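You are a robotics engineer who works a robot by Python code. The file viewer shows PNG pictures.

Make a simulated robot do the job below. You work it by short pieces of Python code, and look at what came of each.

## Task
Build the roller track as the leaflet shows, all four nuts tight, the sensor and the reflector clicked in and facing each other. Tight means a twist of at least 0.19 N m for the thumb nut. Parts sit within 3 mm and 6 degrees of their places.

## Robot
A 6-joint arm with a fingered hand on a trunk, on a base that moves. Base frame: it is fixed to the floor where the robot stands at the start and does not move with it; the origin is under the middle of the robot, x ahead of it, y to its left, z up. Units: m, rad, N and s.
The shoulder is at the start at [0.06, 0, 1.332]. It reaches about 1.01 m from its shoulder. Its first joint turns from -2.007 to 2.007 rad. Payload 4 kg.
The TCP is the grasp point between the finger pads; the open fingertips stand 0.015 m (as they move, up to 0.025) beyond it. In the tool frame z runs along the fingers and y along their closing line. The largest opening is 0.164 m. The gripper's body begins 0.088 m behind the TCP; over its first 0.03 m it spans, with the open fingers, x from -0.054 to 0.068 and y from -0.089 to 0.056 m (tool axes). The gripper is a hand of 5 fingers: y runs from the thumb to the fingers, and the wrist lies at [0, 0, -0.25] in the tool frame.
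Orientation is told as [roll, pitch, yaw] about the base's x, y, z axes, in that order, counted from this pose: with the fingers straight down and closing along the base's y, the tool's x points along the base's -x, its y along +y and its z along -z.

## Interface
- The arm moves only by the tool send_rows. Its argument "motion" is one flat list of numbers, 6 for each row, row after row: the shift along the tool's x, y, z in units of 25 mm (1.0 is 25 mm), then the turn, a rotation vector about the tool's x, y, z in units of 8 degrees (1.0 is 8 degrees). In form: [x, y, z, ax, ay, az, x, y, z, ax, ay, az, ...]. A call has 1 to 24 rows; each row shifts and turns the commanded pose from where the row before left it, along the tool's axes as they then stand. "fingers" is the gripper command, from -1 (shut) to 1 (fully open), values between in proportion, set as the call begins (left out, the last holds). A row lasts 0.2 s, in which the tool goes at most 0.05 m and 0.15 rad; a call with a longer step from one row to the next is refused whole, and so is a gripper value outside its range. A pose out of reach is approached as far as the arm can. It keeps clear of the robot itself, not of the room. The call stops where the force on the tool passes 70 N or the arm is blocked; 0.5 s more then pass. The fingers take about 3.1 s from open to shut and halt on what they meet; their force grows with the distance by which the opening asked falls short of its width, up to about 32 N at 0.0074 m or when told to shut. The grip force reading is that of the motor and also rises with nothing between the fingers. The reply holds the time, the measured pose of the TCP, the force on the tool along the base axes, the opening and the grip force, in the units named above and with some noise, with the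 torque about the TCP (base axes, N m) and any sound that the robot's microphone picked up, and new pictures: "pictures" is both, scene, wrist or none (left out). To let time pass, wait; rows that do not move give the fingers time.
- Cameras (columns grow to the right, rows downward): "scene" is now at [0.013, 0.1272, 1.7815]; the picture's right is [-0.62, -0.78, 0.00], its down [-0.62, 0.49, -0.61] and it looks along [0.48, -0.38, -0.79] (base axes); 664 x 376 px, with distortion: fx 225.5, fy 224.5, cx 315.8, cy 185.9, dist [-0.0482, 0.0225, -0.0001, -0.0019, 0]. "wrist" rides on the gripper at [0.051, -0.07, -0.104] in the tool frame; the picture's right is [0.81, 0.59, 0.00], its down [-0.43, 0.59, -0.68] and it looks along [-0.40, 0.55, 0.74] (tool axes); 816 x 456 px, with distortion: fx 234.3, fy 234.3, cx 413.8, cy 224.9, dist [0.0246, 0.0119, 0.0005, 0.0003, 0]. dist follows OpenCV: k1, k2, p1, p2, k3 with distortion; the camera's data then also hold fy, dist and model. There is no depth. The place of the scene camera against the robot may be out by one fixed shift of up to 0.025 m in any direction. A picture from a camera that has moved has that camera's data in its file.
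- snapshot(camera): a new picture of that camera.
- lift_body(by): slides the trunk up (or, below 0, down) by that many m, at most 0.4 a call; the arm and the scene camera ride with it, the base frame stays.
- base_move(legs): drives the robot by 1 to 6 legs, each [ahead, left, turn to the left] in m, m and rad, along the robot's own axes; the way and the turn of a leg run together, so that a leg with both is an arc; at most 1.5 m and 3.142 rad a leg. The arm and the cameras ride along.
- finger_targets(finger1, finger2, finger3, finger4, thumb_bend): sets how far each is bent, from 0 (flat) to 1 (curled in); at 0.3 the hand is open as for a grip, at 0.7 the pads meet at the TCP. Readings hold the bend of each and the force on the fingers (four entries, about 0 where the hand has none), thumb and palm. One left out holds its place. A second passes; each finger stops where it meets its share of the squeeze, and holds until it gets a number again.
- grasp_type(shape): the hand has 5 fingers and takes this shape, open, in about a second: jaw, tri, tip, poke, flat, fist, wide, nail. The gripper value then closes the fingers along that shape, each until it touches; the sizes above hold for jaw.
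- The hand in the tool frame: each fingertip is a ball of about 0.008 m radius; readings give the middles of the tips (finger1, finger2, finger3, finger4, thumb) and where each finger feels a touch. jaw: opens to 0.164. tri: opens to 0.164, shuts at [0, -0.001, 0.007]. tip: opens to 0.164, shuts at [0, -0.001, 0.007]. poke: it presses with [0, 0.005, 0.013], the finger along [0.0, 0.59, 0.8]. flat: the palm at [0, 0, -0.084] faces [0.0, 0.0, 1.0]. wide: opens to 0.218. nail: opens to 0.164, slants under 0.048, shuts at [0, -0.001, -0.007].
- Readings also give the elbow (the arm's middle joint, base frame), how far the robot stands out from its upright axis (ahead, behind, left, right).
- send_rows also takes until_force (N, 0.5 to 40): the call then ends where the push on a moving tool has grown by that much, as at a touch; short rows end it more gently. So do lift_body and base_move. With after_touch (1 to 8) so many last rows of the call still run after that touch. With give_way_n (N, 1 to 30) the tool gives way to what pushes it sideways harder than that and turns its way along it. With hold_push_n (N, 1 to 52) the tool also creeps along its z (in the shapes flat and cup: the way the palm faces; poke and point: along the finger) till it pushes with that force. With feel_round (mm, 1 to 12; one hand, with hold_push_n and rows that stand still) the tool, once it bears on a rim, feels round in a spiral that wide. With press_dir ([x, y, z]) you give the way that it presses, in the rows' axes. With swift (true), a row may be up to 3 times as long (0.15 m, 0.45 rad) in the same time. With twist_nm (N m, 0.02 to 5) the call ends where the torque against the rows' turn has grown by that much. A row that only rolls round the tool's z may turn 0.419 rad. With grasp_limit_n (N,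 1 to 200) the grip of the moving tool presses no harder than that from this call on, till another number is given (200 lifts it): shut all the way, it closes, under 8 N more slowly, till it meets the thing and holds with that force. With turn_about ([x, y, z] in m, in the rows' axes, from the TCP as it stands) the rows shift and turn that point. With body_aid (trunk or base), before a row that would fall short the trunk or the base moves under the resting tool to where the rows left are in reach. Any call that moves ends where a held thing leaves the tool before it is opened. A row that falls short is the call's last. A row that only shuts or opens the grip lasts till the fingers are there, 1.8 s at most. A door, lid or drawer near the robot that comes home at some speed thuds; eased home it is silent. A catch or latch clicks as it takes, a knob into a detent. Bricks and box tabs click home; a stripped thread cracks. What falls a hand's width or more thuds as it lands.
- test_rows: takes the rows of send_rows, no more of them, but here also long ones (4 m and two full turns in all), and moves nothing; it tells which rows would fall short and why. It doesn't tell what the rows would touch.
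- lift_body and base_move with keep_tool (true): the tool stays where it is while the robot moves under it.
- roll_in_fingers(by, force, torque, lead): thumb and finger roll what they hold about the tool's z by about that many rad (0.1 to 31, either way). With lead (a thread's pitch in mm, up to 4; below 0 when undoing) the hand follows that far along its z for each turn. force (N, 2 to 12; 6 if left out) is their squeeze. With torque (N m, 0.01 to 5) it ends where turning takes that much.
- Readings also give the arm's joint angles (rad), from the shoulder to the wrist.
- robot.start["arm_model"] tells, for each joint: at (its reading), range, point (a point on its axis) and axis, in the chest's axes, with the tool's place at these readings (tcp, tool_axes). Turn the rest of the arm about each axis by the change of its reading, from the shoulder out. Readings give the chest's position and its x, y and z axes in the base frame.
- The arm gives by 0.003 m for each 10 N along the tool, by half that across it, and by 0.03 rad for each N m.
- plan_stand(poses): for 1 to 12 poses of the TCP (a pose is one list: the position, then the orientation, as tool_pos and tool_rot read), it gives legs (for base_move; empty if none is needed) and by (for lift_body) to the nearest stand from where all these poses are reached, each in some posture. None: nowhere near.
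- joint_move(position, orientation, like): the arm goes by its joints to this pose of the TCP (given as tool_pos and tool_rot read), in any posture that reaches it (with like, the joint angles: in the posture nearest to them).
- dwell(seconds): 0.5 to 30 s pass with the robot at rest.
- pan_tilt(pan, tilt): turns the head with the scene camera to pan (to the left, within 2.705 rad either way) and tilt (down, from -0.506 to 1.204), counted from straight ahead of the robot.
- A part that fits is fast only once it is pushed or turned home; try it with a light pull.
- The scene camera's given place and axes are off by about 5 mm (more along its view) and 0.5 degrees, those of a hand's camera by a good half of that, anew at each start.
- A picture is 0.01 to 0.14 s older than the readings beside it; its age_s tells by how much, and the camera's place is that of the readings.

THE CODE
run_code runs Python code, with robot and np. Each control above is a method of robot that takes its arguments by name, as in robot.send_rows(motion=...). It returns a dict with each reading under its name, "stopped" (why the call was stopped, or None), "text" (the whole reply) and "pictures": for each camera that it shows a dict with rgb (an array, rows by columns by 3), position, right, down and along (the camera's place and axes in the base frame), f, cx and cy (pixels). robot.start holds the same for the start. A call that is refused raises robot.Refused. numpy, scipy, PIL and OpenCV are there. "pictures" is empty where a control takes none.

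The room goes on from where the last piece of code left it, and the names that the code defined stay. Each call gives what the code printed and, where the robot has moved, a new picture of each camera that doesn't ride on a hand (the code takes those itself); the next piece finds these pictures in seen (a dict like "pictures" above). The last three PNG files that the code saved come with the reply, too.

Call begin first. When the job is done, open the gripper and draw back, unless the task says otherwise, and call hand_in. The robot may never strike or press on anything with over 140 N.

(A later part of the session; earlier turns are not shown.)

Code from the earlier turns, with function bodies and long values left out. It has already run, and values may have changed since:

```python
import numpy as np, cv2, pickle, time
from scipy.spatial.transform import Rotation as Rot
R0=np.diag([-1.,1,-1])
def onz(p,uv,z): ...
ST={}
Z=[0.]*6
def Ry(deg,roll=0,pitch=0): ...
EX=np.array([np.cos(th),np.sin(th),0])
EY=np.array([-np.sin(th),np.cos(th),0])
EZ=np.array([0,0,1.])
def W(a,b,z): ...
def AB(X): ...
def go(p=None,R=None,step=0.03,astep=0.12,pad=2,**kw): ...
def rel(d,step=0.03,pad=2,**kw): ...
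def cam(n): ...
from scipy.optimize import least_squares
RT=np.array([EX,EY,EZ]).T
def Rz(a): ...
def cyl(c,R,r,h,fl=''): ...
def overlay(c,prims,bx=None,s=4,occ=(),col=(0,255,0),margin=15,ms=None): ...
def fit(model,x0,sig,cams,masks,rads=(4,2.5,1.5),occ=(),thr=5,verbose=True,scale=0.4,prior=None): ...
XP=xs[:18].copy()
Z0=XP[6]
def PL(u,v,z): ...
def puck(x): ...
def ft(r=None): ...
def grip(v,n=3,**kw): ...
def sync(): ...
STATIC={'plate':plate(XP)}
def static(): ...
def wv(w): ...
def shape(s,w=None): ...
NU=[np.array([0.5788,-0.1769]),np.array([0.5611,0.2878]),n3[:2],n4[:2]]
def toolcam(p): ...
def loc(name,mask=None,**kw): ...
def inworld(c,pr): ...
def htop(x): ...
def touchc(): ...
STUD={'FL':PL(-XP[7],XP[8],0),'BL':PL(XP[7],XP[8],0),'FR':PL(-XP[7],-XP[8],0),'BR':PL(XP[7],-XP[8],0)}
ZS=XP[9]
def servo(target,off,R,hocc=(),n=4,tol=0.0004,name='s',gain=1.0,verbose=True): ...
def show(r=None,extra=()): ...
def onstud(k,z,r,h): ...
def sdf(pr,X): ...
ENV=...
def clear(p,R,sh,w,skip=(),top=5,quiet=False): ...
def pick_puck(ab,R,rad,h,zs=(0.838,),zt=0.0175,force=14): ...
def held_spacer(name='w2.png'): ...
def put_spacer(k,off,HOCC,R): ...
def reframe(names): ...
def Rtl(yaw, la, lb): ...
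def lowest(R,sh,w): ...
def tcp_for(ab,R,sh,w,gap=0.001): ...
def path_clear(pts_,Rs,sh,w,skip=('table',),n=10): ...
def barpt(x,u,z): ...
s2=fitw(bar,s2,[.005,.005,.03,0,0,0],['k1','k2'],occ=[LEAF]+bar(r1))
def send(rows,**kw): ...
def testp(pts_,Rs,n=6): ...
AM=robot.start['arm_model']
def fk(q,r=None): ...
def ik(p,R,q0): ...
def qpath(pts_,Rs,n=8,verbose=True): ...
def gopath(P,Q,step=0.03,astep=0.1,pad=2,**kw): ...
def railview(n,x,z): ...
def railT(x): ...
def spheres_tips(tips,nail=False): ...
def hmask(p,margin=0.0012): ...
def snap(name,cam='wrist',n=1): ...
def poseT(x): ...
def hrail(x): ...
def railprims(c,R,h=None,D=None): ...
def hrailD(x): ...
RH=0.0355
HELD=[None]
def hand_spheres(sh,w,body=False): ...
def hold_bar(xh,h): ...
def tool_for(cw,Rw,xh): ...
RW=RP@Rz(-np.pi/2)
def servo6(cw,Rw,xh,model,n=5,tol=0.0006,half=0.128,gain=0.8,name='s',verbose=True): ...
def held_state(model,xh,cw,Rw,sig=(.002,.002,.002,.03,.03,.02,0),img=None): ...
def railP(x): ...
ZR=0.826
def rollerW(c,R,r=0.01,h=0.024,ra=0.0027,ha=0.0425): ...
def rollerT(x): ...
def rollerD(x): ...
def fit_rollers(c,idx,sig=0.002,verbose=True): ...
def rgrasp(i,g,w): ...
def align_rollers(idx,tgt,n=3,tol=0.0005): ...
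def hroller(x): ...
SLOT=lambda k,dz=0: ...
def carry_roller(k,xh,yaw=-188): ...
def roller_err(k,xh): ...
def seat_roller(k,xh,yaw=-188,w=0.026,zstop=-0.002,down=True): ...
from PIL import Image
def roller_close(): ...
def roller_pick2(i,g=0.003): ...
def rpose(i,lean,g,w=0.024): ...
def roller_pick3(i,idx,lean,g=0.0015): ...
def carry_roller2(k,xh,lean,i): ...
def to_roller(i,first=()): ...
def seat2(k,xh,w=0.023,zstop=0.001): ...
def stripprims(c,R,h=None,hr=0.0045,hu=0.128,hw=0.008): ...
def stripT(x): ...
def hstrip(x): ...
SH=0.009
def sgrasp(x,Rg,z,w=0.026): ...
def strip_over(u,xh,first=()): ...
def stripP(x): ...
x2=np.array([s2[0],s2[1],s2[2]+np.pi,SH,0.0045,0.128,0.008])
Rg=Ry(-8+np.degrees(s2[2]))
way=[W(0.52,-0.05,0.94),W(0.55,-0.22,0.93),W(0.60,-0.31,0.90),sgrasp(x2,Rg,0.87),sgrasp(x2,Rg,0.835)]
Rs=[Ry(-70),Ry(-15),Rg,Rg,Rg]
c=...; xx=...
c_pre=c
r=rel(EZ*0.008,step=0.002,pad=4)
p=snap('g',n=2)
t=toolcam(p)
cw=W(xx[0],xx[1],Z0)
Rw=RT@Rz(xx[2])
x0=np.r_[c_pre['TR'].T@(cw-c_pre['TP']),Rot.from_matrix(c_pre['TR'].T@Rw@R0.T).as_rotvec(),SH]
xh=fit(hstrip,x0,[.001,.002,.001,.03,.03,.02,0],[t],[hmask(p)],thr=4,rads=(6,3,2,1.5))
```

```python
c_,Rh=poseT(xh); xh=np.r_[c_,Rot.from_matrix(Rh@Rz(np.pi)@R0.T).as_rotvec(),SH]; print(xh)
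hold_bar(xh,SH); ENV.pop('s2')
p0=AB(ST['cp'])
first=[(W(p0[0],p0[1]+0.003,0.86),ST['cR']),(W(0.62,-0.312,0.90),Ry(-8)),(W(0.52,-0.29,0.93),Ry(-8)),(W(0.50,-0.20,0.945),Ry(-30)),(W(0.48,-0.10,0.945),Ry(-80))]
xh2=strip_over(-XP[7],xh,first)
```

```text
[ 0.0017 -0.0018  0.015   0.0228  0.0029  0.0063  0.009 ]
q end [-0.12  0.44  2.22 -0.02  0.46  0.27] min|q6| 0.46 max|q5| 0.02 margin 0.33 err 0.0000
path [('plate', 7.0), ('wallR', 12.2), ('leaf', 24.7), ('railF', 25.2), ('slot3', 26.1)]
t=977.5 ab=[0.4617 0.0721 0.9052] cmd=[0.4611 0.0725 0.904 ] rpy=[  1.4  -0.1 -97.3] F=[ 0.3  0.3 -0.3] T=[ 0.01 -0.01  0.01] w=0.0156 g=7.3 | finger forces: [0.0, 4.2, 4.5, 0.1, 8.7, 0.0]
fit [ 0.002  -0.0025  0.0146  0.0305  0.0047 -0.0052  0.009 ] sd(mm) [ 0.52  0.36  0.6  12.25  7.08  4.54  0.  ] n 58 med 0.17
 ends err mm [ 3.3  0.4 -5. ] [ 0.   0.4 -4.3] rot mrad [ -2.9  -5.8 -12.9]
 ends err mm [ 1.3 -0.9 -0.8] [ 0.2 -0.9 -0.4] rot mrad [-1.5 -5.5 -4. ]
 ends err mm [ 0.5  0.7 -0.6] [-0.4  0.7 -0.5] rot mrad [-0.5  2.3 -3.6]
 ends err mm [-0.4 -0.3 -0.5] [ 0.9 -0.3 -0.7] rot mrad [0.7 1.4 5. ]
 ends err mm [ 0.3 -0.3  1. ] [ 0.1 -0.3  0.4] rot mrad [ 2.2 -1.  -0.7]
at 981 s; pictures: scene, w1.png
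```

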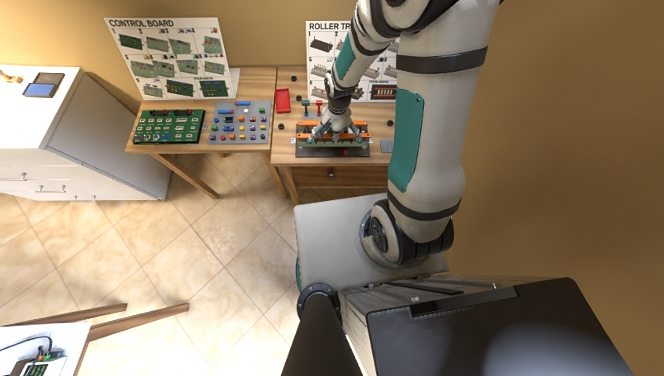

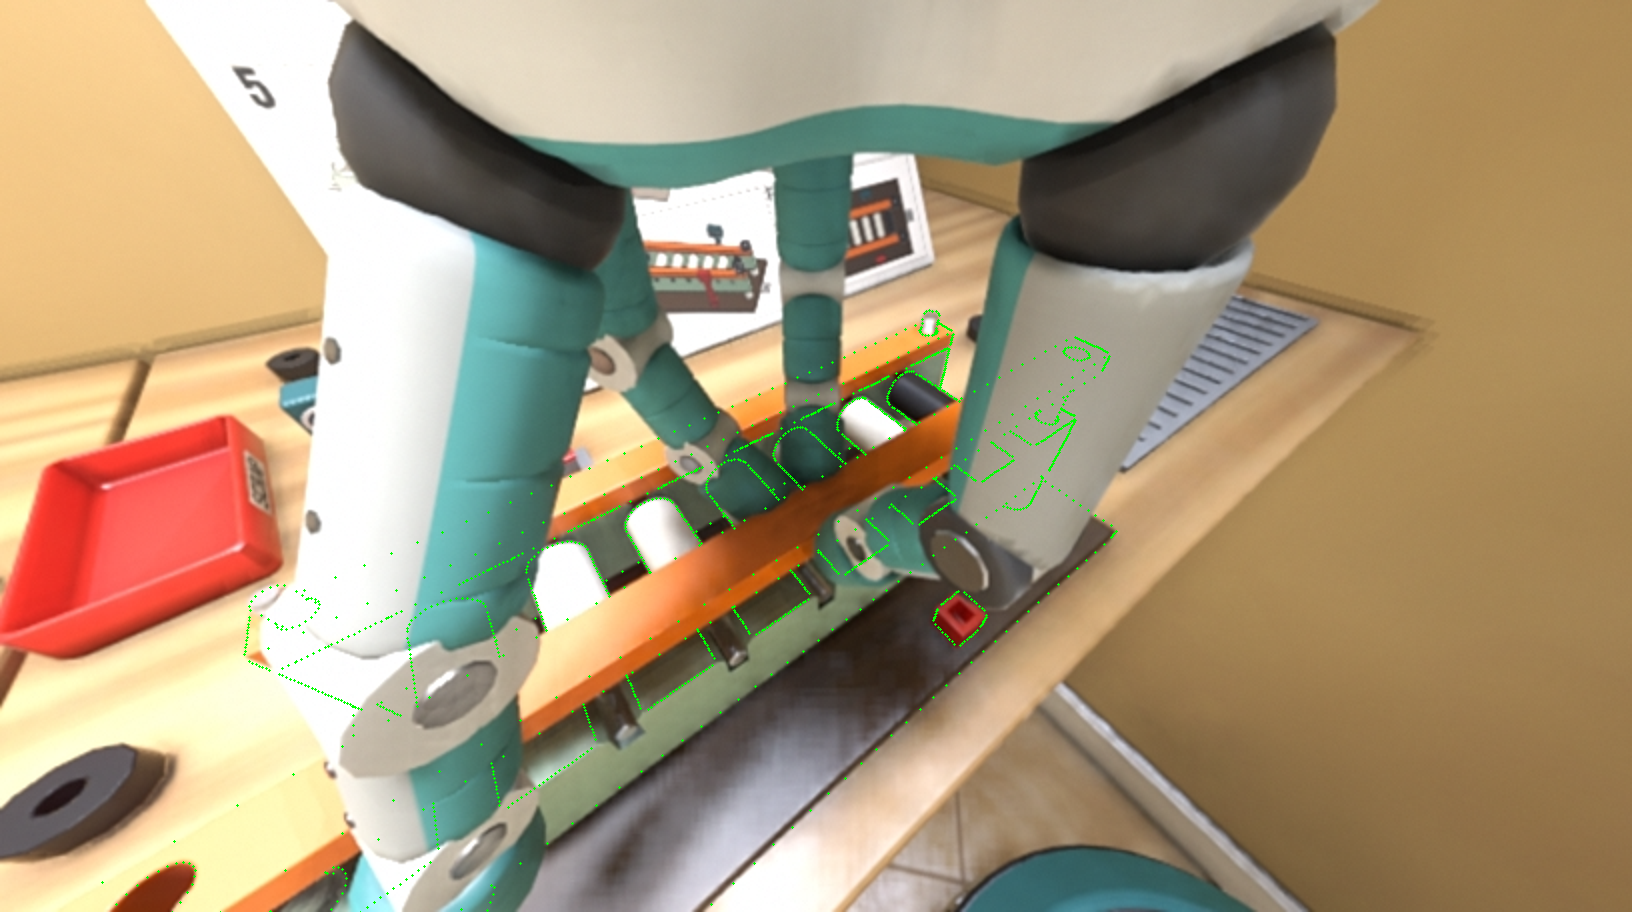

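```python
r=rel(EZ*-0.009,step=0.001,until_force=1.6,pad=3); show(r,['finger forces'])
x=held_state(hstrip,xh2,PL(-XP[7],0,ZS+0.0015),RW,sig=(.001,.001,.001,.03,.02,.01,0),img='w1.png')
```

```text
t=983.8 ab=[0.4629 0.0718 0.8912] cmd=[0.4632 0.0727 0.8902] rpy=[  1.7  -0.4 -97.9] F=[-0.8 -0.1 -0.4] T=[0.03 0.03 0.03] w=0.0156 g=8.0 | finger forces: [0.0, 4.1, 3.8, 0.0, 8.7, 0.0]
 in hand d [ 0.1 -0.3 -0.2  8.8  6.2 -2.1] ends rel. target [array([-0.1,  0.4, -4.9]), array([ 0.9,  0.4, -5.9])]
at 984 s; pictures: scene, w1.png
```

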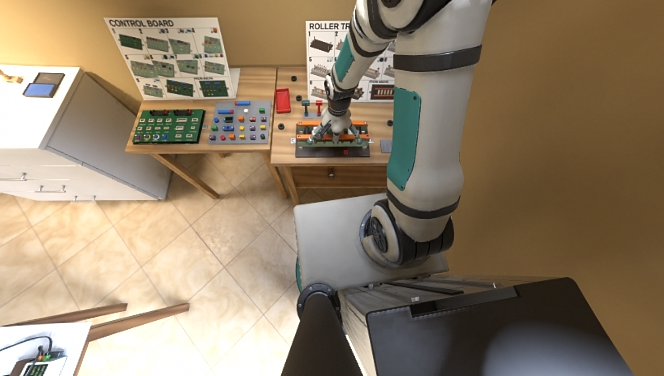

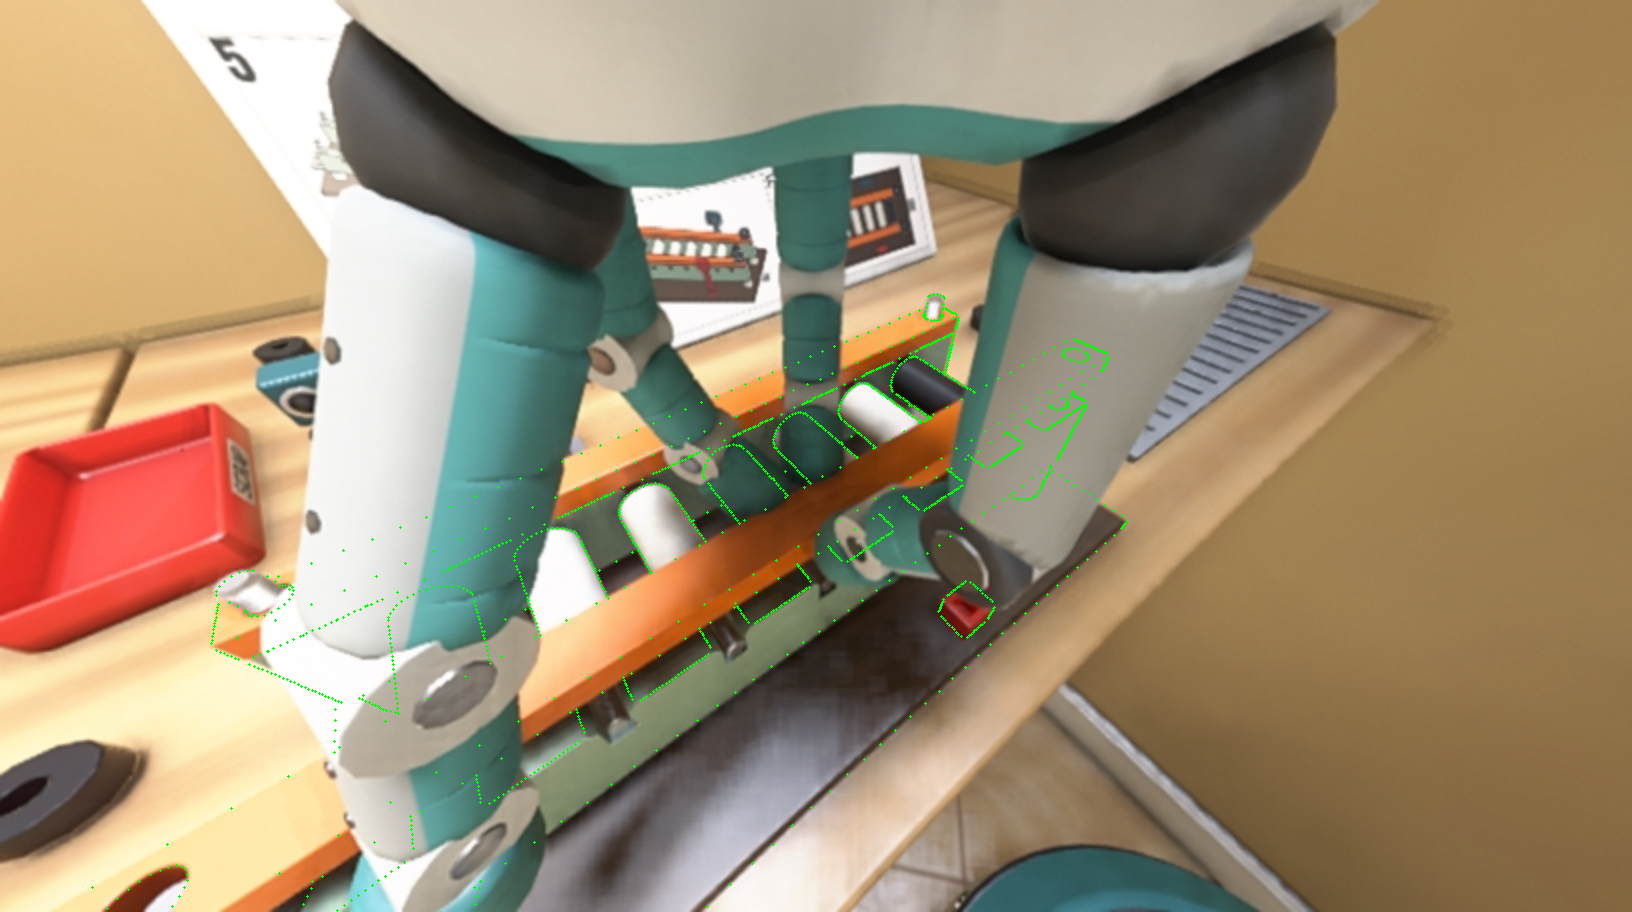

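```python
r=rel(EZ*-0.016,step=0.001,until_force=2.4,pad=3); show(r,['finger forces'])
x=held_state(hstrip,xh2,PL(-XP[7],0,ZR+RH),RW,sig=(.001,.001,.001,.03,.02,.01,0),img='w1.png')
if AB(ST['p'])[2]<0.881:
    r=grip(wv(0.024),n=4); show(r,['finger forces']); HELD[0]=None
    r=rel(EZ*0.012,step=0.003,until_force=3); show(r)
    r=rel(EZ*0.05,step=0.015); show(r)
    x0=[-XP[7],0,ZR+RH,0,0]
    STATIC['stripF']=stripP(x0)
    r=go(W(0.47,0.075,0.95),Ry(-62),step=0.02); shape('wide'); r=go(W(0.46,0.075,0.925),Ry(-62),step=0.02)
    p=snap('v0',n=3); c=loc('v0')
    for u in(-1,1): fit(stripP,[u*XP[7],0,ZR+RH,0,0],[.001,.001,.002,.005,.01],[c],[hmask(c)],thr=4,rads=(4,2,1.5),occ=STATIC['plate'])
    overlay(c,static(),bx=(150,120,670,420),s=3.2).save('w1.png')
```

```text
t=986.6 ab=[0.4632 0.0715 0.8801] cmd=[0.4632 0.0715 0.8801] rpy=[  1.7  -0.4 -97.9] F=[-0.5 -0.9 -1.3] T=[-0.01 -0.   -0.01] w=0.0156 g=7.9 STOP: stopped in row 11: the force on the tool changed by as much as was asked | finger forces: [0.0, 4.3, 4.0, 0.0, 8.3, 0.0]
 in hand d [ 0.  -0.2 -0.2  4.4 -1.7 -1.4] ends rel. target [array([-0.1,  0.2,  3.8]), array([0.7, 0.2, 5.2])]
t=988.5 ab=[0.4642 0.0723 0.8813] cmd=[0.4632 0.0715 0.8801] rpy=[  1.7  -0.4 -97.9] F=[ 0.1 -0.1 -0.2] T=[-0.02 -0.01 -0.01] w=0.0237 g=0.1 | finger forces: [0.1, 0.1, 0.0, 0.0, 0.1, 0.0]
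t=990.0 ab=[0.4647 0.0732 0.8942] cmd=[0.4639 0.0724 0.8931] rpy=[  1.7  -0.4 -97.9] F=[ 0.  -0.2  0.3] T=[-0.02 -0.01  0.02] w=0.0237 g=0.0
t=991.3 ab=[0.4639 0.073  0.9443] cmd=[0.4639 0.0726 0.9435] rpy=[  1.7  -0.4 -97.9] F=[-0.3 -0.1  0. ] T=[-0.01  0.01  0.01] w=0.0237 g=0.0
loc v0 TP [0.4596 0.0754 0.9248] -cmd [-0.5  0.3 -0.2] rot [-3.1 -4.7 -0.8] sd [0.1  0.11 0.09 0.91 0.96 0.59] n 1013 med 0.24
fit [-0.036  -0.      0.8618  0.0005  0.0025] sd(mm) [0.42 1.   0.8  3.28 6.24] n 99 med 0.18
fit [ 0.0351 -0.0008  0.8623 -0.0008 -0.0001] sd(mm) [0.66 0.68 0.67 4.17 4.35] n 109 med 0.05
at 995 s; pictures: scene, w1.png
```

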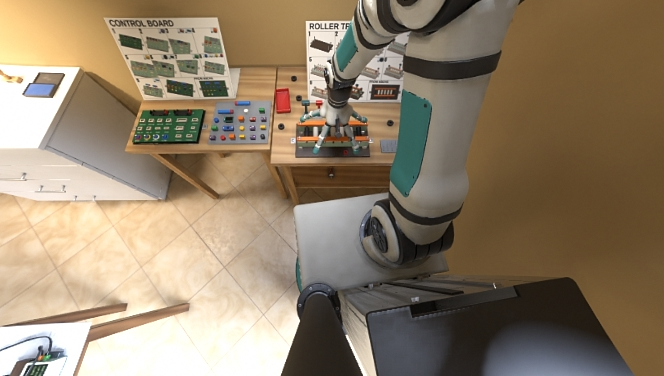

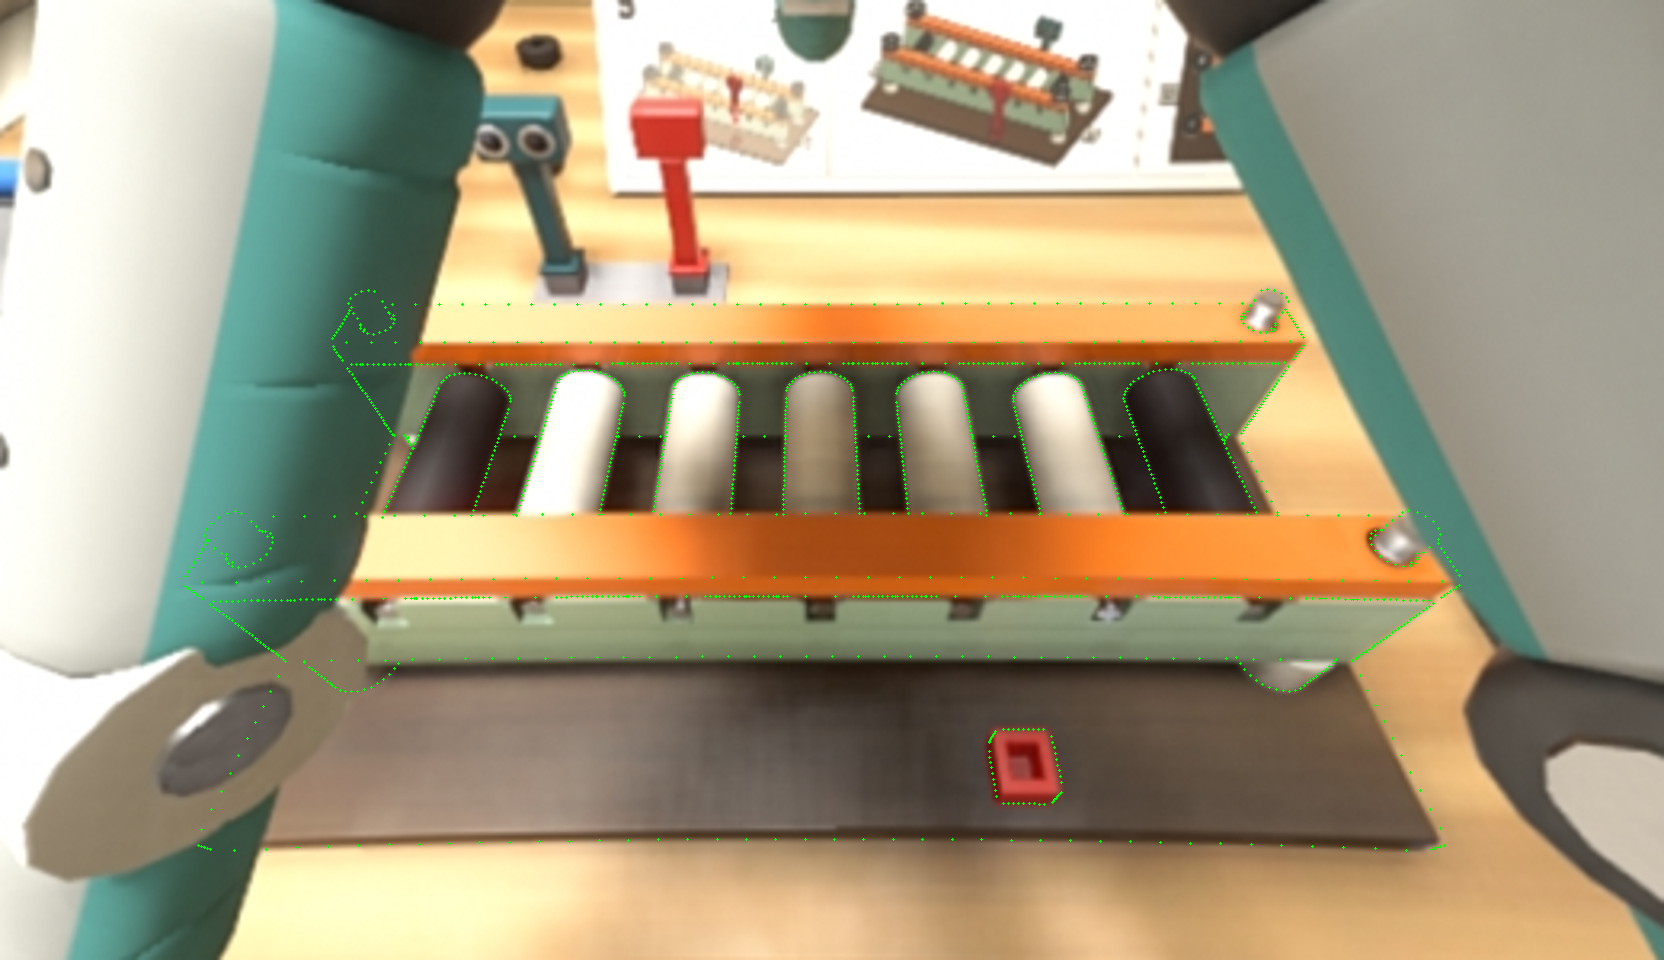

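```python
print(NU)
r=go(W(0.50,-0.02,0.95),Ry(-62),step=0.025)
shape('jaw',0.04); show(ST['r'],['fingertips'])
R=Ry(-62)
way=[W(0.56,-0.16,0.93),W(NU[0][0],NU[0][1],0.87)]
clear(W(NU[0][0],NU[0][1],Z0+0.0165),R,'jaw',0.04)
if qpath(way,[R,R]) and path_clear(way,[R,R],'jaw',0.04)>0.008:
    r=gopath(way,[R,R],step=0.025); show(r)
    p=snap('s',n=3); c=loc('s')
    xn=fit(puck,[NU[0][0],NU[0][1],0.0125,0.0126],[.003,.003,0.0005,0.001],[c],[hmask(c)],thr=4,rads=(5,3,2,1.5))
    overlay(c,puck(xn)+static(),bx=(300,180,510,350),s=6).save('w1.png')
```

```text
[array([ 0.5788, -0.1769]), array([0.5611, 0.2878]), array([0.7148, 0.2167]), array([0.8346, 0.2437])]
t=1002.5 ab=[ 0.5003 -0.021   0.9493] cmd=[ 0.5    -0.0201  0.9499] rpy=[ -0.1   0.2 -62.1] F=[ 0.   0.  -0.1] T=[ 0.    0.   -0.02] w=0.0408 g=0.1 | fingertips: [[0.0271, -0.0093, 0.0074], [0.0152, 0.022, 0.0068], [-0.0161, 0.0224, 0.0057], [-0.0269, -0.0087, 0.0062], [-0.0002, -0.0281, 0.0061]]
clear [('table', np.float64(1.5)), ('nut0', np.float64(7.3)), ('plate', np.float64(56.3)), ('leafbase', np.float64(57.7)), ('leaf', np.float64(62.4))]
q end [ 0.42  0.75  1.77  0.    0.62 -0.91] min|q6| 0.62 max|q5| 0.00 margin 0.46 err 0.0000
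path [('nut0', 43.8), ('plate', 45.8), ('stripB', 54.2), ('railB', 62.9), ('stripF', 63.2)]
t=1005.7 ab=[ 0.5789 -0.1772  0.8681] cmd=[ 0.5788 -0.177   0.8694] rpy=[ -0.1   0.2 -62.1] F=[ 0.3 -0.1 -0.2] T=[-0.01  0.01  0.01] w=0.0408 g=0.0
loc s TP [ 0.5792 -0.1778  0.8699] -cmd [ 0.4 -0.8  0.4] rot [ 1.3  1.3 -0.6] sd [0.13 0.21 0.27 1.2  0.93 1.02] n 245 med 0.21
fit [ 0.5798 -0.1762  0.0128  0.0124] sd(mm) [0.26 0.14 0.17 0.7 ] n 43 med 0.21
at 1006 s; pictures: scene, w1.png
```

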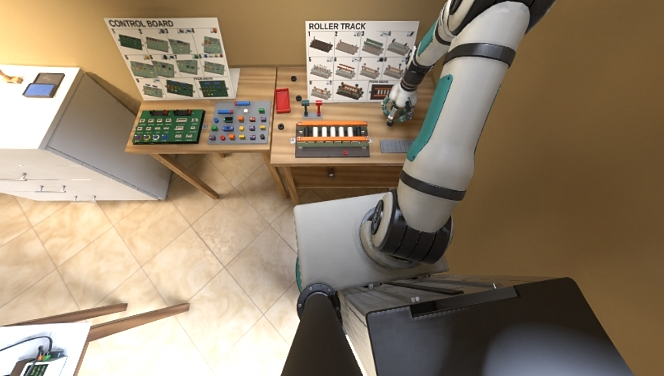

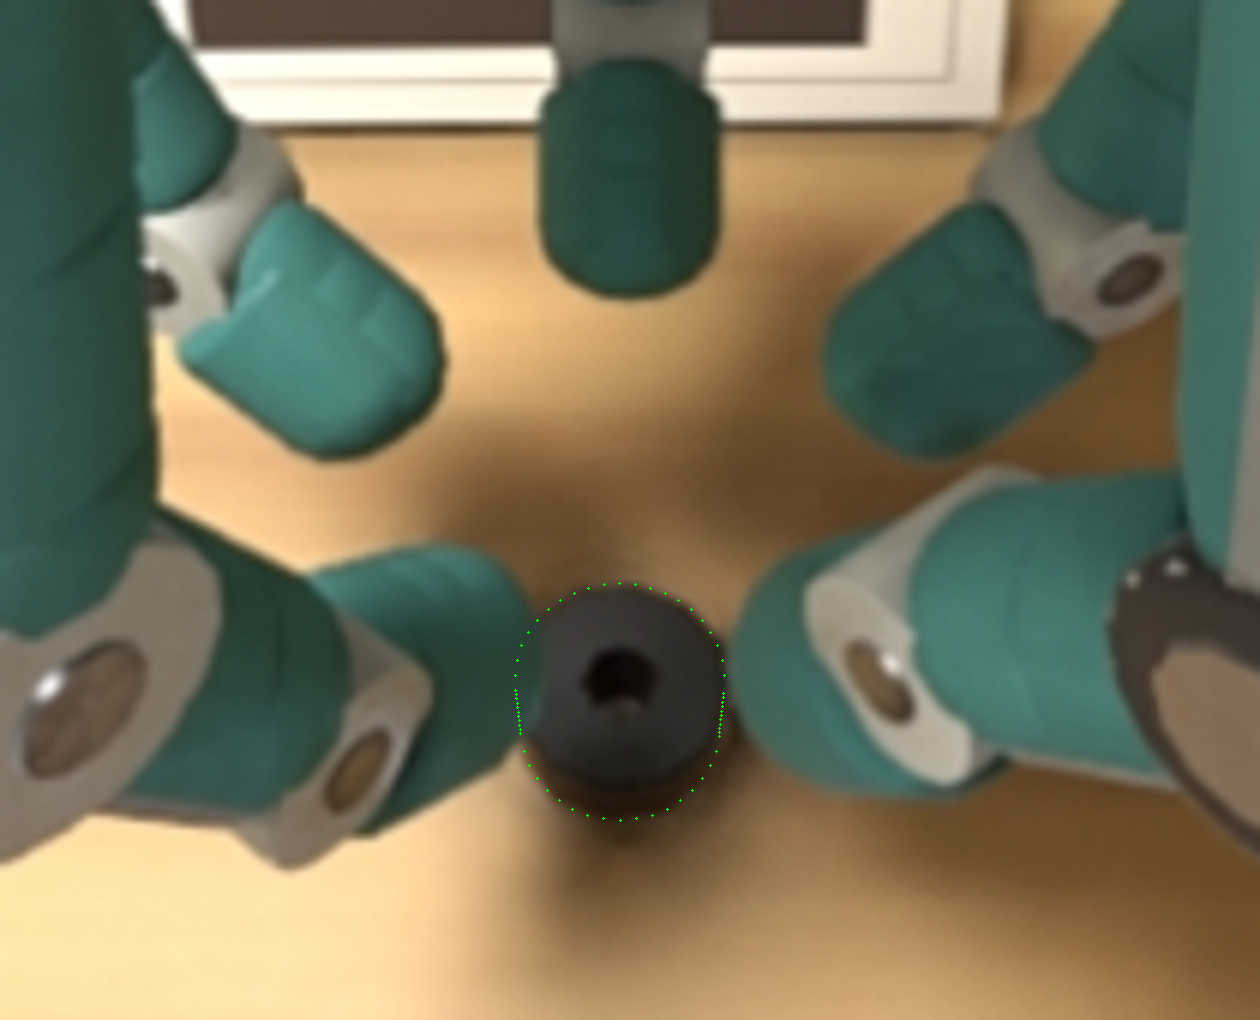

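```python
NR,NH,NHR=0.0126,0.0124,0.0045
def nutprims(c,R,r=None,h=None,hr=None):
    h=h or NH; cc=c+R[:,2]*h/2
    return [cyl(cc,R,r or NR,h/2,''),cyl(cc,R,hr or NHR,h/2,'Hb')]
def nutT(x): return nutprims(W(x[0],x[1],Z0),RT,*x[2:])
def hnut(x): return nutprims(np.array(x[:3]),Rot.from_rotvec([x[3],x[4],0]).as_matrix()@R0)
def nut_down(ab,R,zs=(0.84,Z0+0.0168),useloc=True):
    ab=np.array(ab[:2],float)
    for z in zs:
        r=go(W(*ab,z),R,step=0.005 if z>0.83 else 0.002,until_force=3); show(r)
        if r['stopped']: return None
        snap('s',n=2); c=loc('s') if useloc else cam('s')
        x=fit(nutT,[*ab,NR,NH,NHR],[.002,.002,.0003,.0005,.0003],[c],[hmask(c)],thr=3,rads=(4,2,1.5))
        d=np.linalg.norm(x[:2]-ab); ab=x[:2]
        overlay(c,nutT(x),bx=(320,190,490,340),s=6).save('w1.png')
        if d>0.003: print('moved?'); return None
    print('nut in tool',c['TR'].T@(W(*ab,Z0)-c['TP']))
    return c['TR'].T@(W(*ab,Z0)-c['TP'])
off=nut_down(xn,R)
```

```text
t=1007.5 ab=[ 0.5795 -0.1749  0.8396] cmd=[ 0.5798 -0.1761  0.84  ] rpy=[ -0.1   0.3 -62.1] F=[ 0.1  0.4 -0.2] T=[0.02 0.01 0.02] w=0.0408 g=0.0
loc s TP [ 0.5806 -0.175   0.8403] -cmd [0.8 1.1 0.3] rot [ 3.6  2.6 -0.5] sd [0.15 0.17 0.18 1.32 1.13 1.19] n 191 med 0.33
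fit [ 0.5795 -0.1762  0.0129  0.0117  0.0043] sd(mm) [0.28 0.11 0.11 0.43 0.11] n 64 med 0.31
t=1010.5 ab=[ 0.5778 -0.1748  0.8172] cmd=[ 0.5794 -0.1761  0.8177] rpy=[ -0.1  -0.4 -62.1] F=[ 0.   0.3 -0.1] T=[ 0.   -0.03 -0.01] w=0.0408 g=0.1
loc s TP [ 0.5795 -0.1756  0.8175] -cmd [ 0.1  0.4 -0.2] rot [-5.8 -4.3 -1.3] sd [0.14 0.2  0.29 1.39 1.31 1.28] n 115 med 0.19
fit [ 0.5799 -0.1766  0.013   0.012   0.0043] sd(mm) [0.26 0.07 0.09 0.34 0.09] n 100 med 0.26
nut in tool [-0.0009 -0.0002  0.0166]
at 1011 s; pictures: scene, w1.png
```

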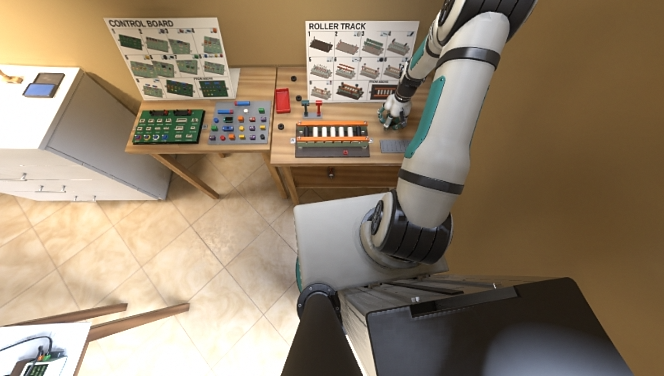

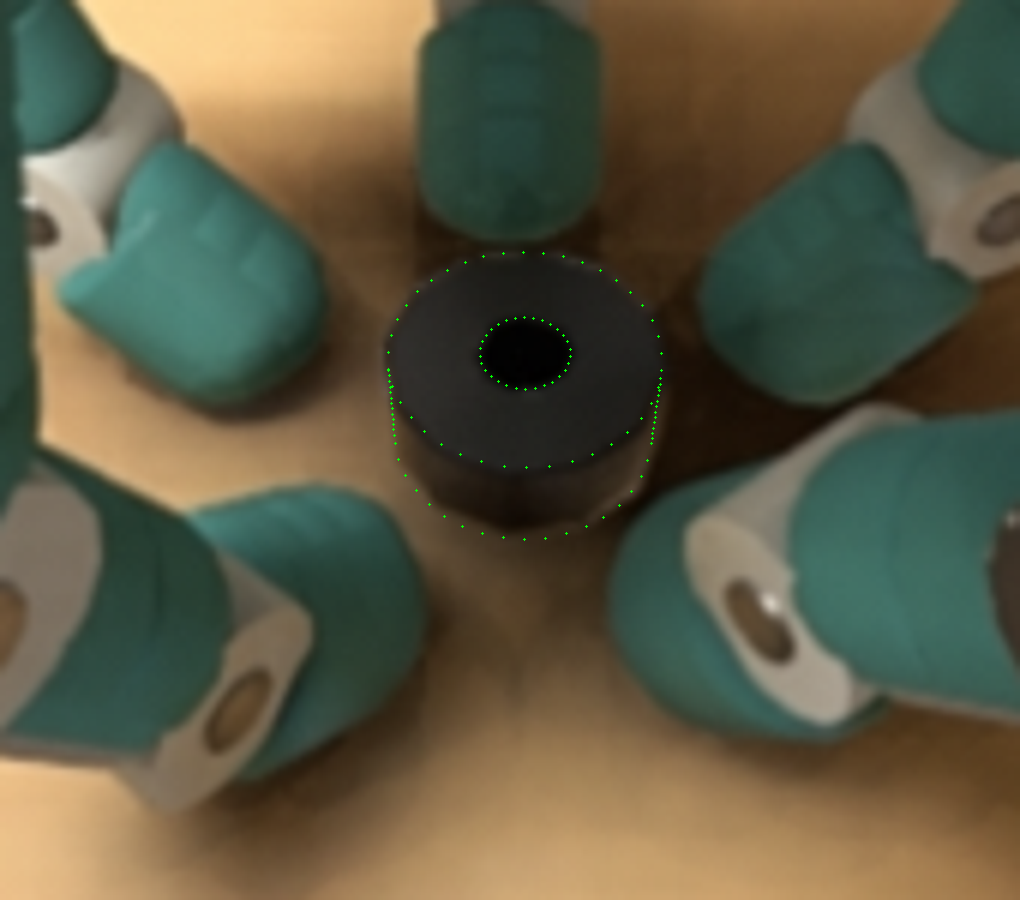

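```python
p=snap('s2',n=6)
im=p['rgb'][::-1,::-1].astype(np.float32)
cr=im[215:295,370:450]
cr=np.clip((cr/110)**0.7*255,0,255).astype(np.uint8)
Image.fromarray(cr).resize((1120,1120),Image.BICUBIC).save('w1.png')
```

```text
at 1011 s; pictures: w1.png
```

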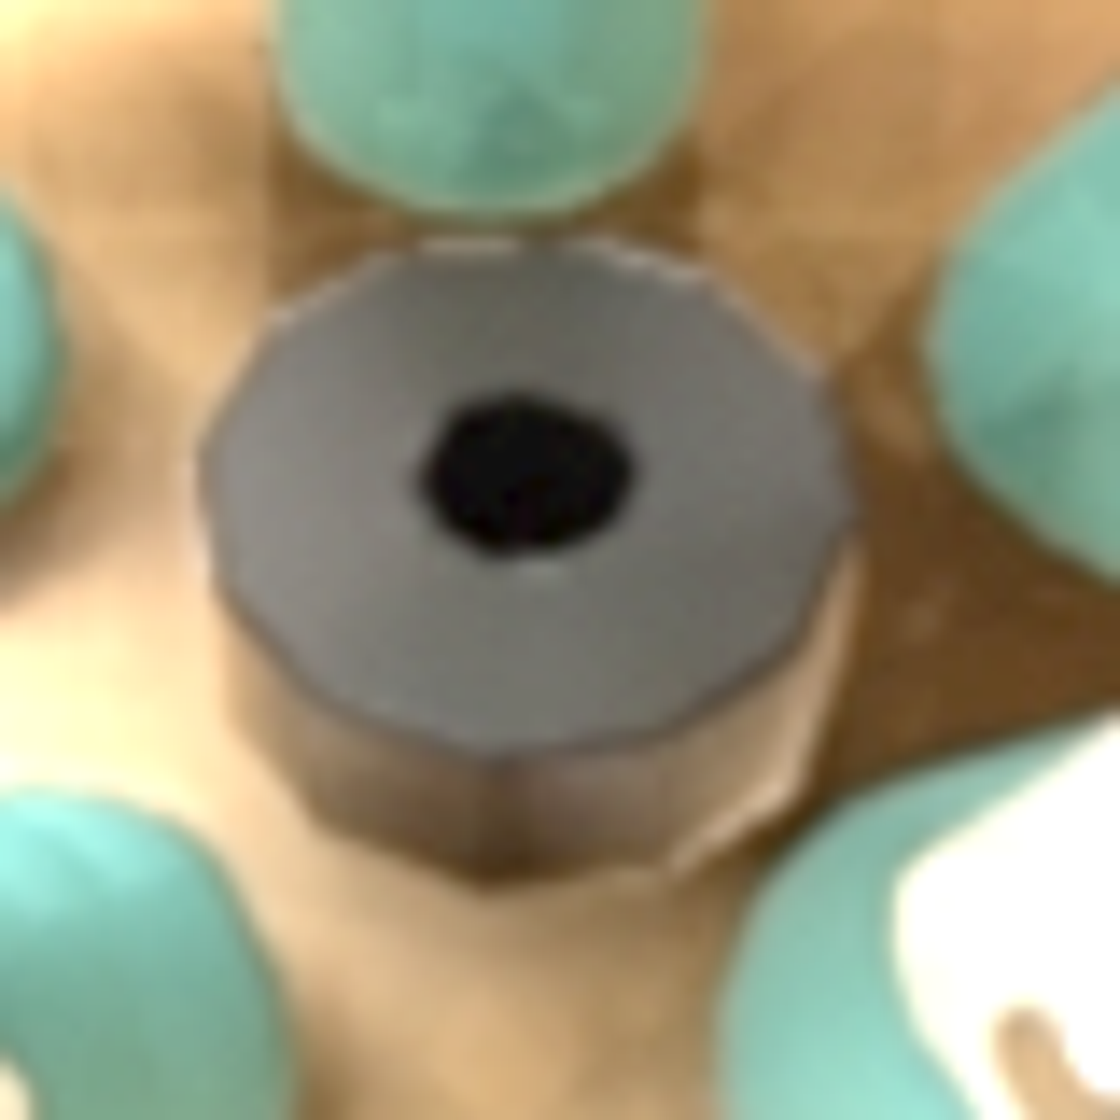

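```python
c=loc('s2')
def px(u,v): return np.array([815-(370+u/14-0.5),455-(215+v/14-0.5)])
B=onz(c,px(495,890),Z0); print(AB(B))
for h in (0.009,0.010,0.011,0.012,0.013):
    T=onz(c,px(490,757),Z0+h); L=onz(c,px(200,465),Z0+h); Rr=onz(c,px(858,505),Z0+h); H=onz(c,px(527,475),Z0+h)
    print(h,AB(T),np.linalg.norm(L-Rr),AB((L+Rr)/2),AB(H))
```

```text
loc s2 TP [ 0.5794 -0.1757  0.8175] -cmd [ 0.   0.1 -0.1] rot [-1.8 -1.4 -0.5] sd [0.13 0.19 0.29 1.39 1.3  1.27] n 116 med 0.17
[ 0.5677 -0.1754  0.8009]
0.009 [ 0.5682 -0.1751  0.8099] 0.027559216489347005 [ 0.5817 -0.1768  0.8099] [ 0.5822 -0.1767  0.8099]
0.01 [ 0.5675 -0.1751  0.8109] 0.027303667324051432 [ 0.5809 -0.1767  0.8109] [ 0.5814 -0.1767  0.8109]
0.011 [ 0.5668 -0.1751  0.8119] 0.027048118158755963 [ 0.5801 -0.1767  0.8119] [ 0.5806 -0.1767  0.8119]
0.012 [ 0.5662 -0.1751  0.8129] 0.026792568993460466 [ 0.5793 -0.1767  0.8129] [ 0.5798 -0.1767  0.8129]
0.013 [ 0.5655 -0.1751  0.8139] 0.02653701982816497 [ 0.5785 -0.1766  0.8139] [ 0.579  -0.1766  0.8139]
at 1011 s; pictures: none, as the robot has not moved
```

```python
NR,NH,NHR=0.0133,0.0098,0.0044
x=fit(nutT,[0.5812,-0.1767,NR,NH,NHR],[.001,.001,.0003,.0001,.0003],[c],[hmask(c)],thr=3,rads=(2,1.5))
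r=go(W(x[0],x[1],0.8175),R,step=0.002,pad=3); show(r)
def nut_close():
    r=rel(EZ*-0.004,step=0.0006,until_force=2.0); show(r,['finger forces'])
    r=send([Z]*8,fingers=-1.0,grasp_limit_n=7,hold_push_n=1.5); sync(); show(r,['finger forces','fingertips'])
    r=rel(EZ*0.008,step=0.002,pad=4); show(r,['finger forces','touch'])
    return nut_inhand()
def nut_inhand(x0=(0,0,0.015,0,0),sig=(.0015,.0015,.0005,.03,.03)):
    p=snap('g',n=3); t=toolcam(p)
    xh=fit(hnut,x0,sig,[t],[hmask(p,0.0004)],thr=3,rads=(3,2,1.5))
    q=dict(t); q['rgb']=np.clip((t['rgb']/160.)**0.7*255,0,255).astype(np.uint8)
    overlay(q,hnut(xh),bx=(355,200,460,300),s=9).save('w1.png')
    T=np.array(ST['r']['fingertips']); print('tips centre',T.mean(0),'radii',np.hypot(T[:,0],T[:,1]))
    return xh
xh=nut_close()
```

```text
fit [ 0.5815 -0.1767  0.0135  0.0098  0.0044] sd(mm) [0.11 0.07 0.08 0.09 0.09] n 96 med 0.25
t=1011.6 ab=[ 0.5814 -0.1775  0.8176] cmd=[ 0.5815 -0.1767  0.8175] rpy=[  0.2  -0.1 -62.1] F=[ 0.1 -0.3  0. ] T=[ 0.   -0.03  0.02] w=0.0408 g=0.2
t=1013.0 ab=[ 0.5795 -0.177   0.817 ] cmd=[ 0.5795 -0.177   0.817 ] rpy=[  0.2  -0.1 -62.1] F=[ 0.2 -0.4  0.3] T=[ 0.04 -0.    0.01] w=0.0408 g=0.1 STOP: stopped in row 4: the force on the tool changed by as much as was asked | finger forces: [0.0, 0.0, 0.1, 0.1, 0.0, 0.0]
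t=1015.3 ab=[ 0.5795 -0.1772  0.8169] cmd=[ 0.5795 -0.1772  0.8169] rpy=[  0.2  -0.1 -62.1] F=[ 0.2 -0.2  1.4] T=[-0.04 -0.01 -0.03] w=0.0226 g=6.9 | finger forces: [6.7, 7.5, 5.6, 9.0, 6.2, 0.0] | fingertips: [[0.0173, -0.0056, 0.0064], [0.0104, 0.0149, 0.0072], [-0.0093, 0.0143, 0.0062], [-0.0177, -0.0063, 0.0071], [0.0, -0.0199, 0.006]]
t=1017.2 ab=[ 0.5806 -0.1765  0.8225] cmd=[ 0.5801 -0.1769  0.8237] rpy=[  0.2  -0.1 -62.1] F=[ 0.3  0.1 -0.3] T=[ 0.   -0.03 -0.02] w=0.0226 g=7.2 | finger forces: [6.8, 6.9, 5.2, 6.8, 6.7, 0.0] | touch: [[0.0128, -0.0053, 0.0059], [0.0082, 0.01, 0.0069], [-0.0076, 0.0093, 0.0065], [-0.0128, -0.0038, 0.0076], [0.0008, -0.0142, 0.0056]]
fit [-0.0009  0.0008  0.0148 -0.0093  0.0157] sd(mm) [ 0.31  0.38  0.45 19.74 19.72] n 43 med 0.25
tips centre [ 0.0003 -0.0007  0.0065] radii [0.0182 0.018  0.0171 0.0188 0.0199]
at 1017 s; pictures: scene, w1.png
```

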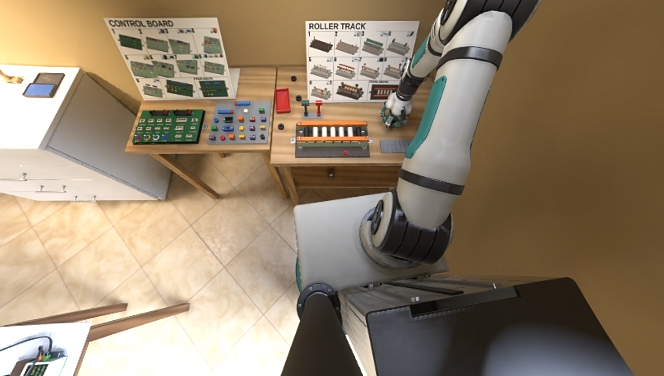

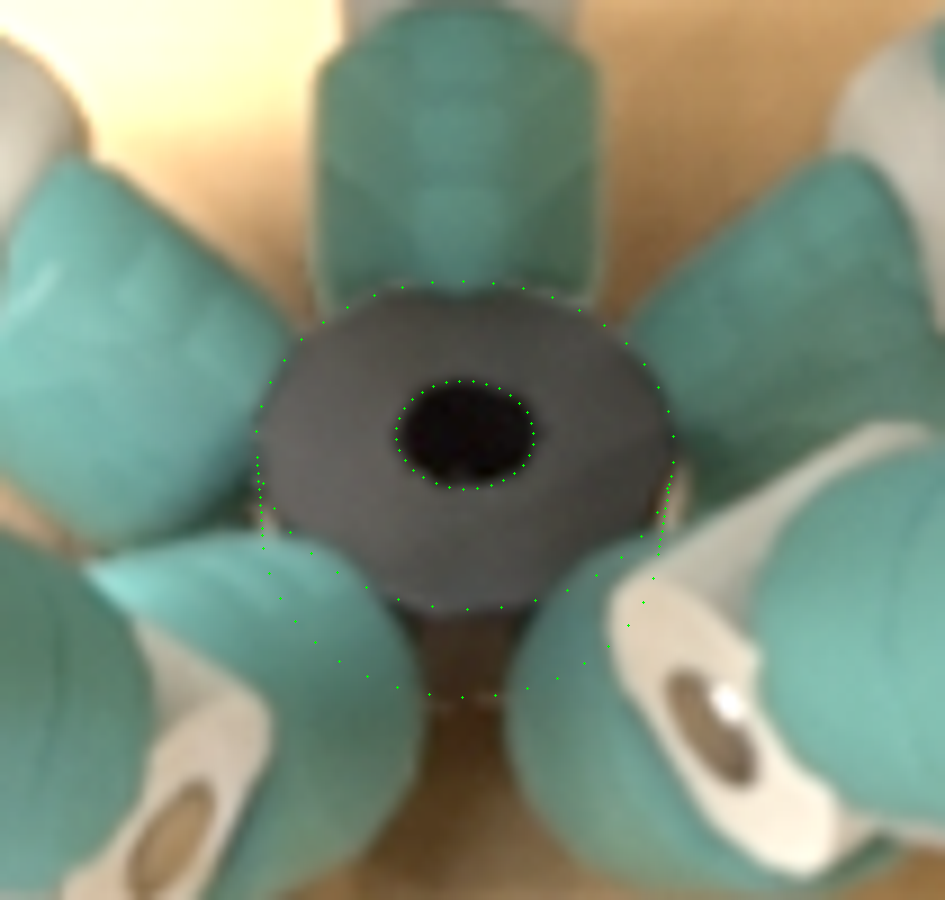

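```python
NR,NH,NHR=0.0131,0.0124,0.0043
def nutprims(c,R,r=None,h=None,hr=None):
    h=h or NH; cc=c+R[:,2]*(h-0.0047)
    return [cyl(cc,R,r or NR,0.0047,''),cyl(cc,R,hr or NHR,0.0047,'Hb')]
ft()
xh=nut_inhand((0,0,0.0156,0,0),(.0015,.0015,.0004,.02,.02))
Ts=[]
for i in range(6):
    r=send([Z]); Ts.append(r['fingertips'])
T=np.mean(Ts,0); print(T,np.hypot(T[:,0],T[:,1]))
s=least_squares(lambda x: np.hypot(T[:,0]-x[0],T[:,1]-x[1])-x[2],[0,0,0.018]); print(s.x,s.fun)
```

```text
jaw w 0.0226 bend [0.65, 0.65, 0.66, 0.65, 0.64] [[17.3, -5.6, 6.4], [11.4, 13.9, 6.8], [-9.3, 14.3, 6.2], [-17.7, -6.3, 7.1], [0.0, -19.9, 6.0]]
fit [-0.0001 -0.0003  0.0156 -0.0077  0.0095] sd(mm) [ 0.28  0.33  0.37 15.78 15.59] n 44 med 0.23
tips centre [ 0.0003 -0.0007  0.0065] radii [0.0182 0.018  0.0171 0.0188 0.0199]
[[ 0.0181 -0.0057  0.0072]
 [ 0.0108  0.0146  0.0068]
 [-0.0104  0.0133  0.0073]
 [-0.0177 -0.0063  0.0071]
 [ 0.0001 -0.0192  0.0064]] [0.019  0.0181 0.0169 0.0188 0.0192]
[ 0.0004 -0.001   0.0184] [-0.      0.0003 -0.0005  0.0005 -0.0002]
at 1019 s; pictures: scene, w1.png
```

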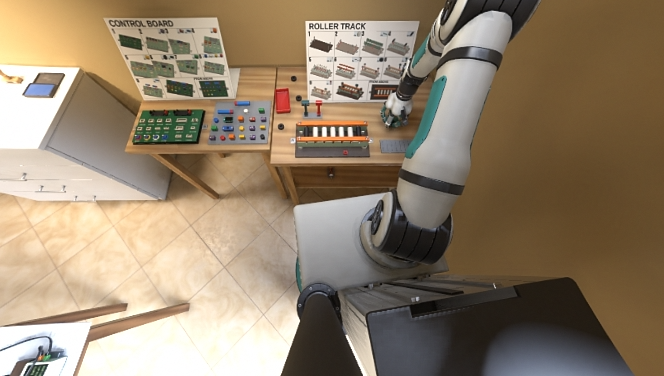

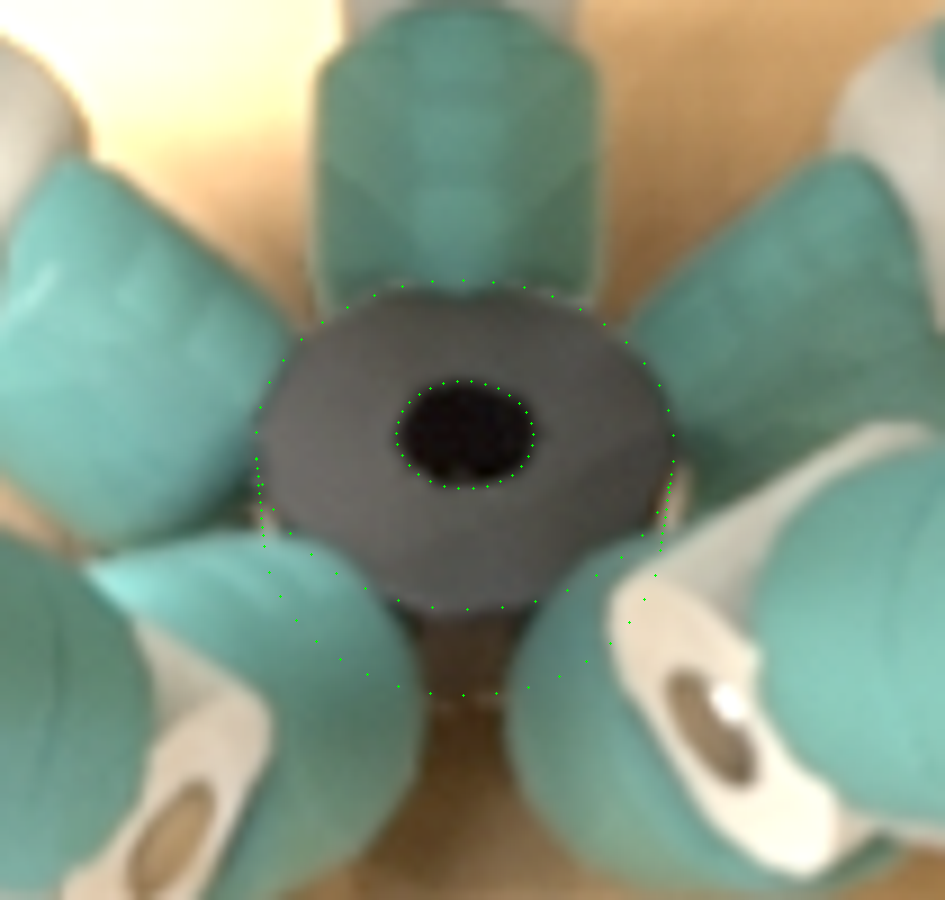

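```python
NH=0.0128; off=np.array([0.0003,-0.0008,0.0152]); ENV.pop('nut0')
print(AM['range'])
def SP(n,z): p=STUD[n].copy(); p[2]=z; return p
ZST=ZS+0.0015; ZSTRIP=ZR+RH+SH
def nut_over(n,off,yaw,first=(),zc=0.94):
    R=Ry(yaw); pt=SP(n,ZST+0.008)-R@off
    p0=ST['cp'].copy()
    way=[w for w,_ in first]+[np.r_[pt[:2],zc],pt]; Rs=[q for _,q in first]+[R,R]
    HELD[0]=(np.array([off-[0,0,0.006]]),np.array([0.008]))
    if not(qpath(way,Rs) and path_clear(way,Rs,'now',0)>0.003): return None
    r=gopath(way,Rs,step=0.02,astep=0.12); show(r,['finger forces',"joints allow a turn about the tool's z of"])
    if r['stopped']: return None
    model=lambda x: hnut([*x[:3],0,0])
    xh=np.r_[off,0,0,0]
    c=servo6(SP(n,ZST+0.003),R@R0,xh,model,n=6,tol=0.0004,half=0.013)
    overlay(c,static()+inworld(c,model(xh)),bx=(200,120,620,420),s=3.5).save('w1.png')
    return c
p0=ST['cp'].copy()
c=nut_over('BR',off,45,[(np.r_[p0[:2],0.90],Ry(-62)),(W(0.55,-0.11,0.94),Ry(0))])
```

```text
[[-1.95477, 1.95477], [-0.31416, 2.70526], [0.0, 0.0], [0.03491, 2.56563], [-2.86234, 2.86234], [-1.41372, 1.41372], [-3.00197, 3.00197]]
q end [ 0.19  0.56  2.02  0.    0.57 -2.54] min|q6| 0.56 max|q5| 0.01 margin 0.46 err 0.0000
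path [('plate', 7.5), ('stripB', 16.7), ('railB', 25.7), ('slot6', 28.1), ('stripF', 43.4)]
t=1024.8 ab=[ 0.5349 -0.0536  0.9056] cmd=[ 0.5344 -0.0532  0.9052] rpy=[ 0.4 -0.1 45.3] F=[-0.3 -0.2  0.2] T=[-0.01 -0.    0.01] w=0.0230 g=7.0 | finger forces: [6.6, 7.0, 5.5, 7.0, 7.9, 0.1] | joints allow a turn about the tool's z of: [5.585, -0.349]
 ends err mm [-1.5  0.3 -6.4] [-1.4  0.2 -6.4] rot mrad [-3.5 -6.  -3.8]
 ends err mm [ 0.5  0.1 -0.6] [ 0.6  0.1 -0.6] rot mrad [-2.6 -5.  -3.3]
 ends err mm [ 0.4 -0.4  0.1] [ 0.2 -0.3  0.2] rot mrad [6.1 2.4 5.5]
 ends err mm [-0.6 -0.1  0.1] [-0.5 -0.1  0.1] rot mrad [-1.7  0.5 -4.2]
 ends err mm [-0.6 -0.1  0.2] [-0.5 -0.2  0.1] rot mrad [-1.7  0.6 -4. ]
 ends err mm [ 0.7  0.3 -0.2] [ 0.6  0.3 -0.2] rot mrad [-0.8  0.5  4.9]
 ends err mm [-0.1 -1.3  0.8] [-0.2 -1.2  0.8] rot mrad [-1.1  0.5  5.1]
at 1030 s; pictures: scene, w1.png
```

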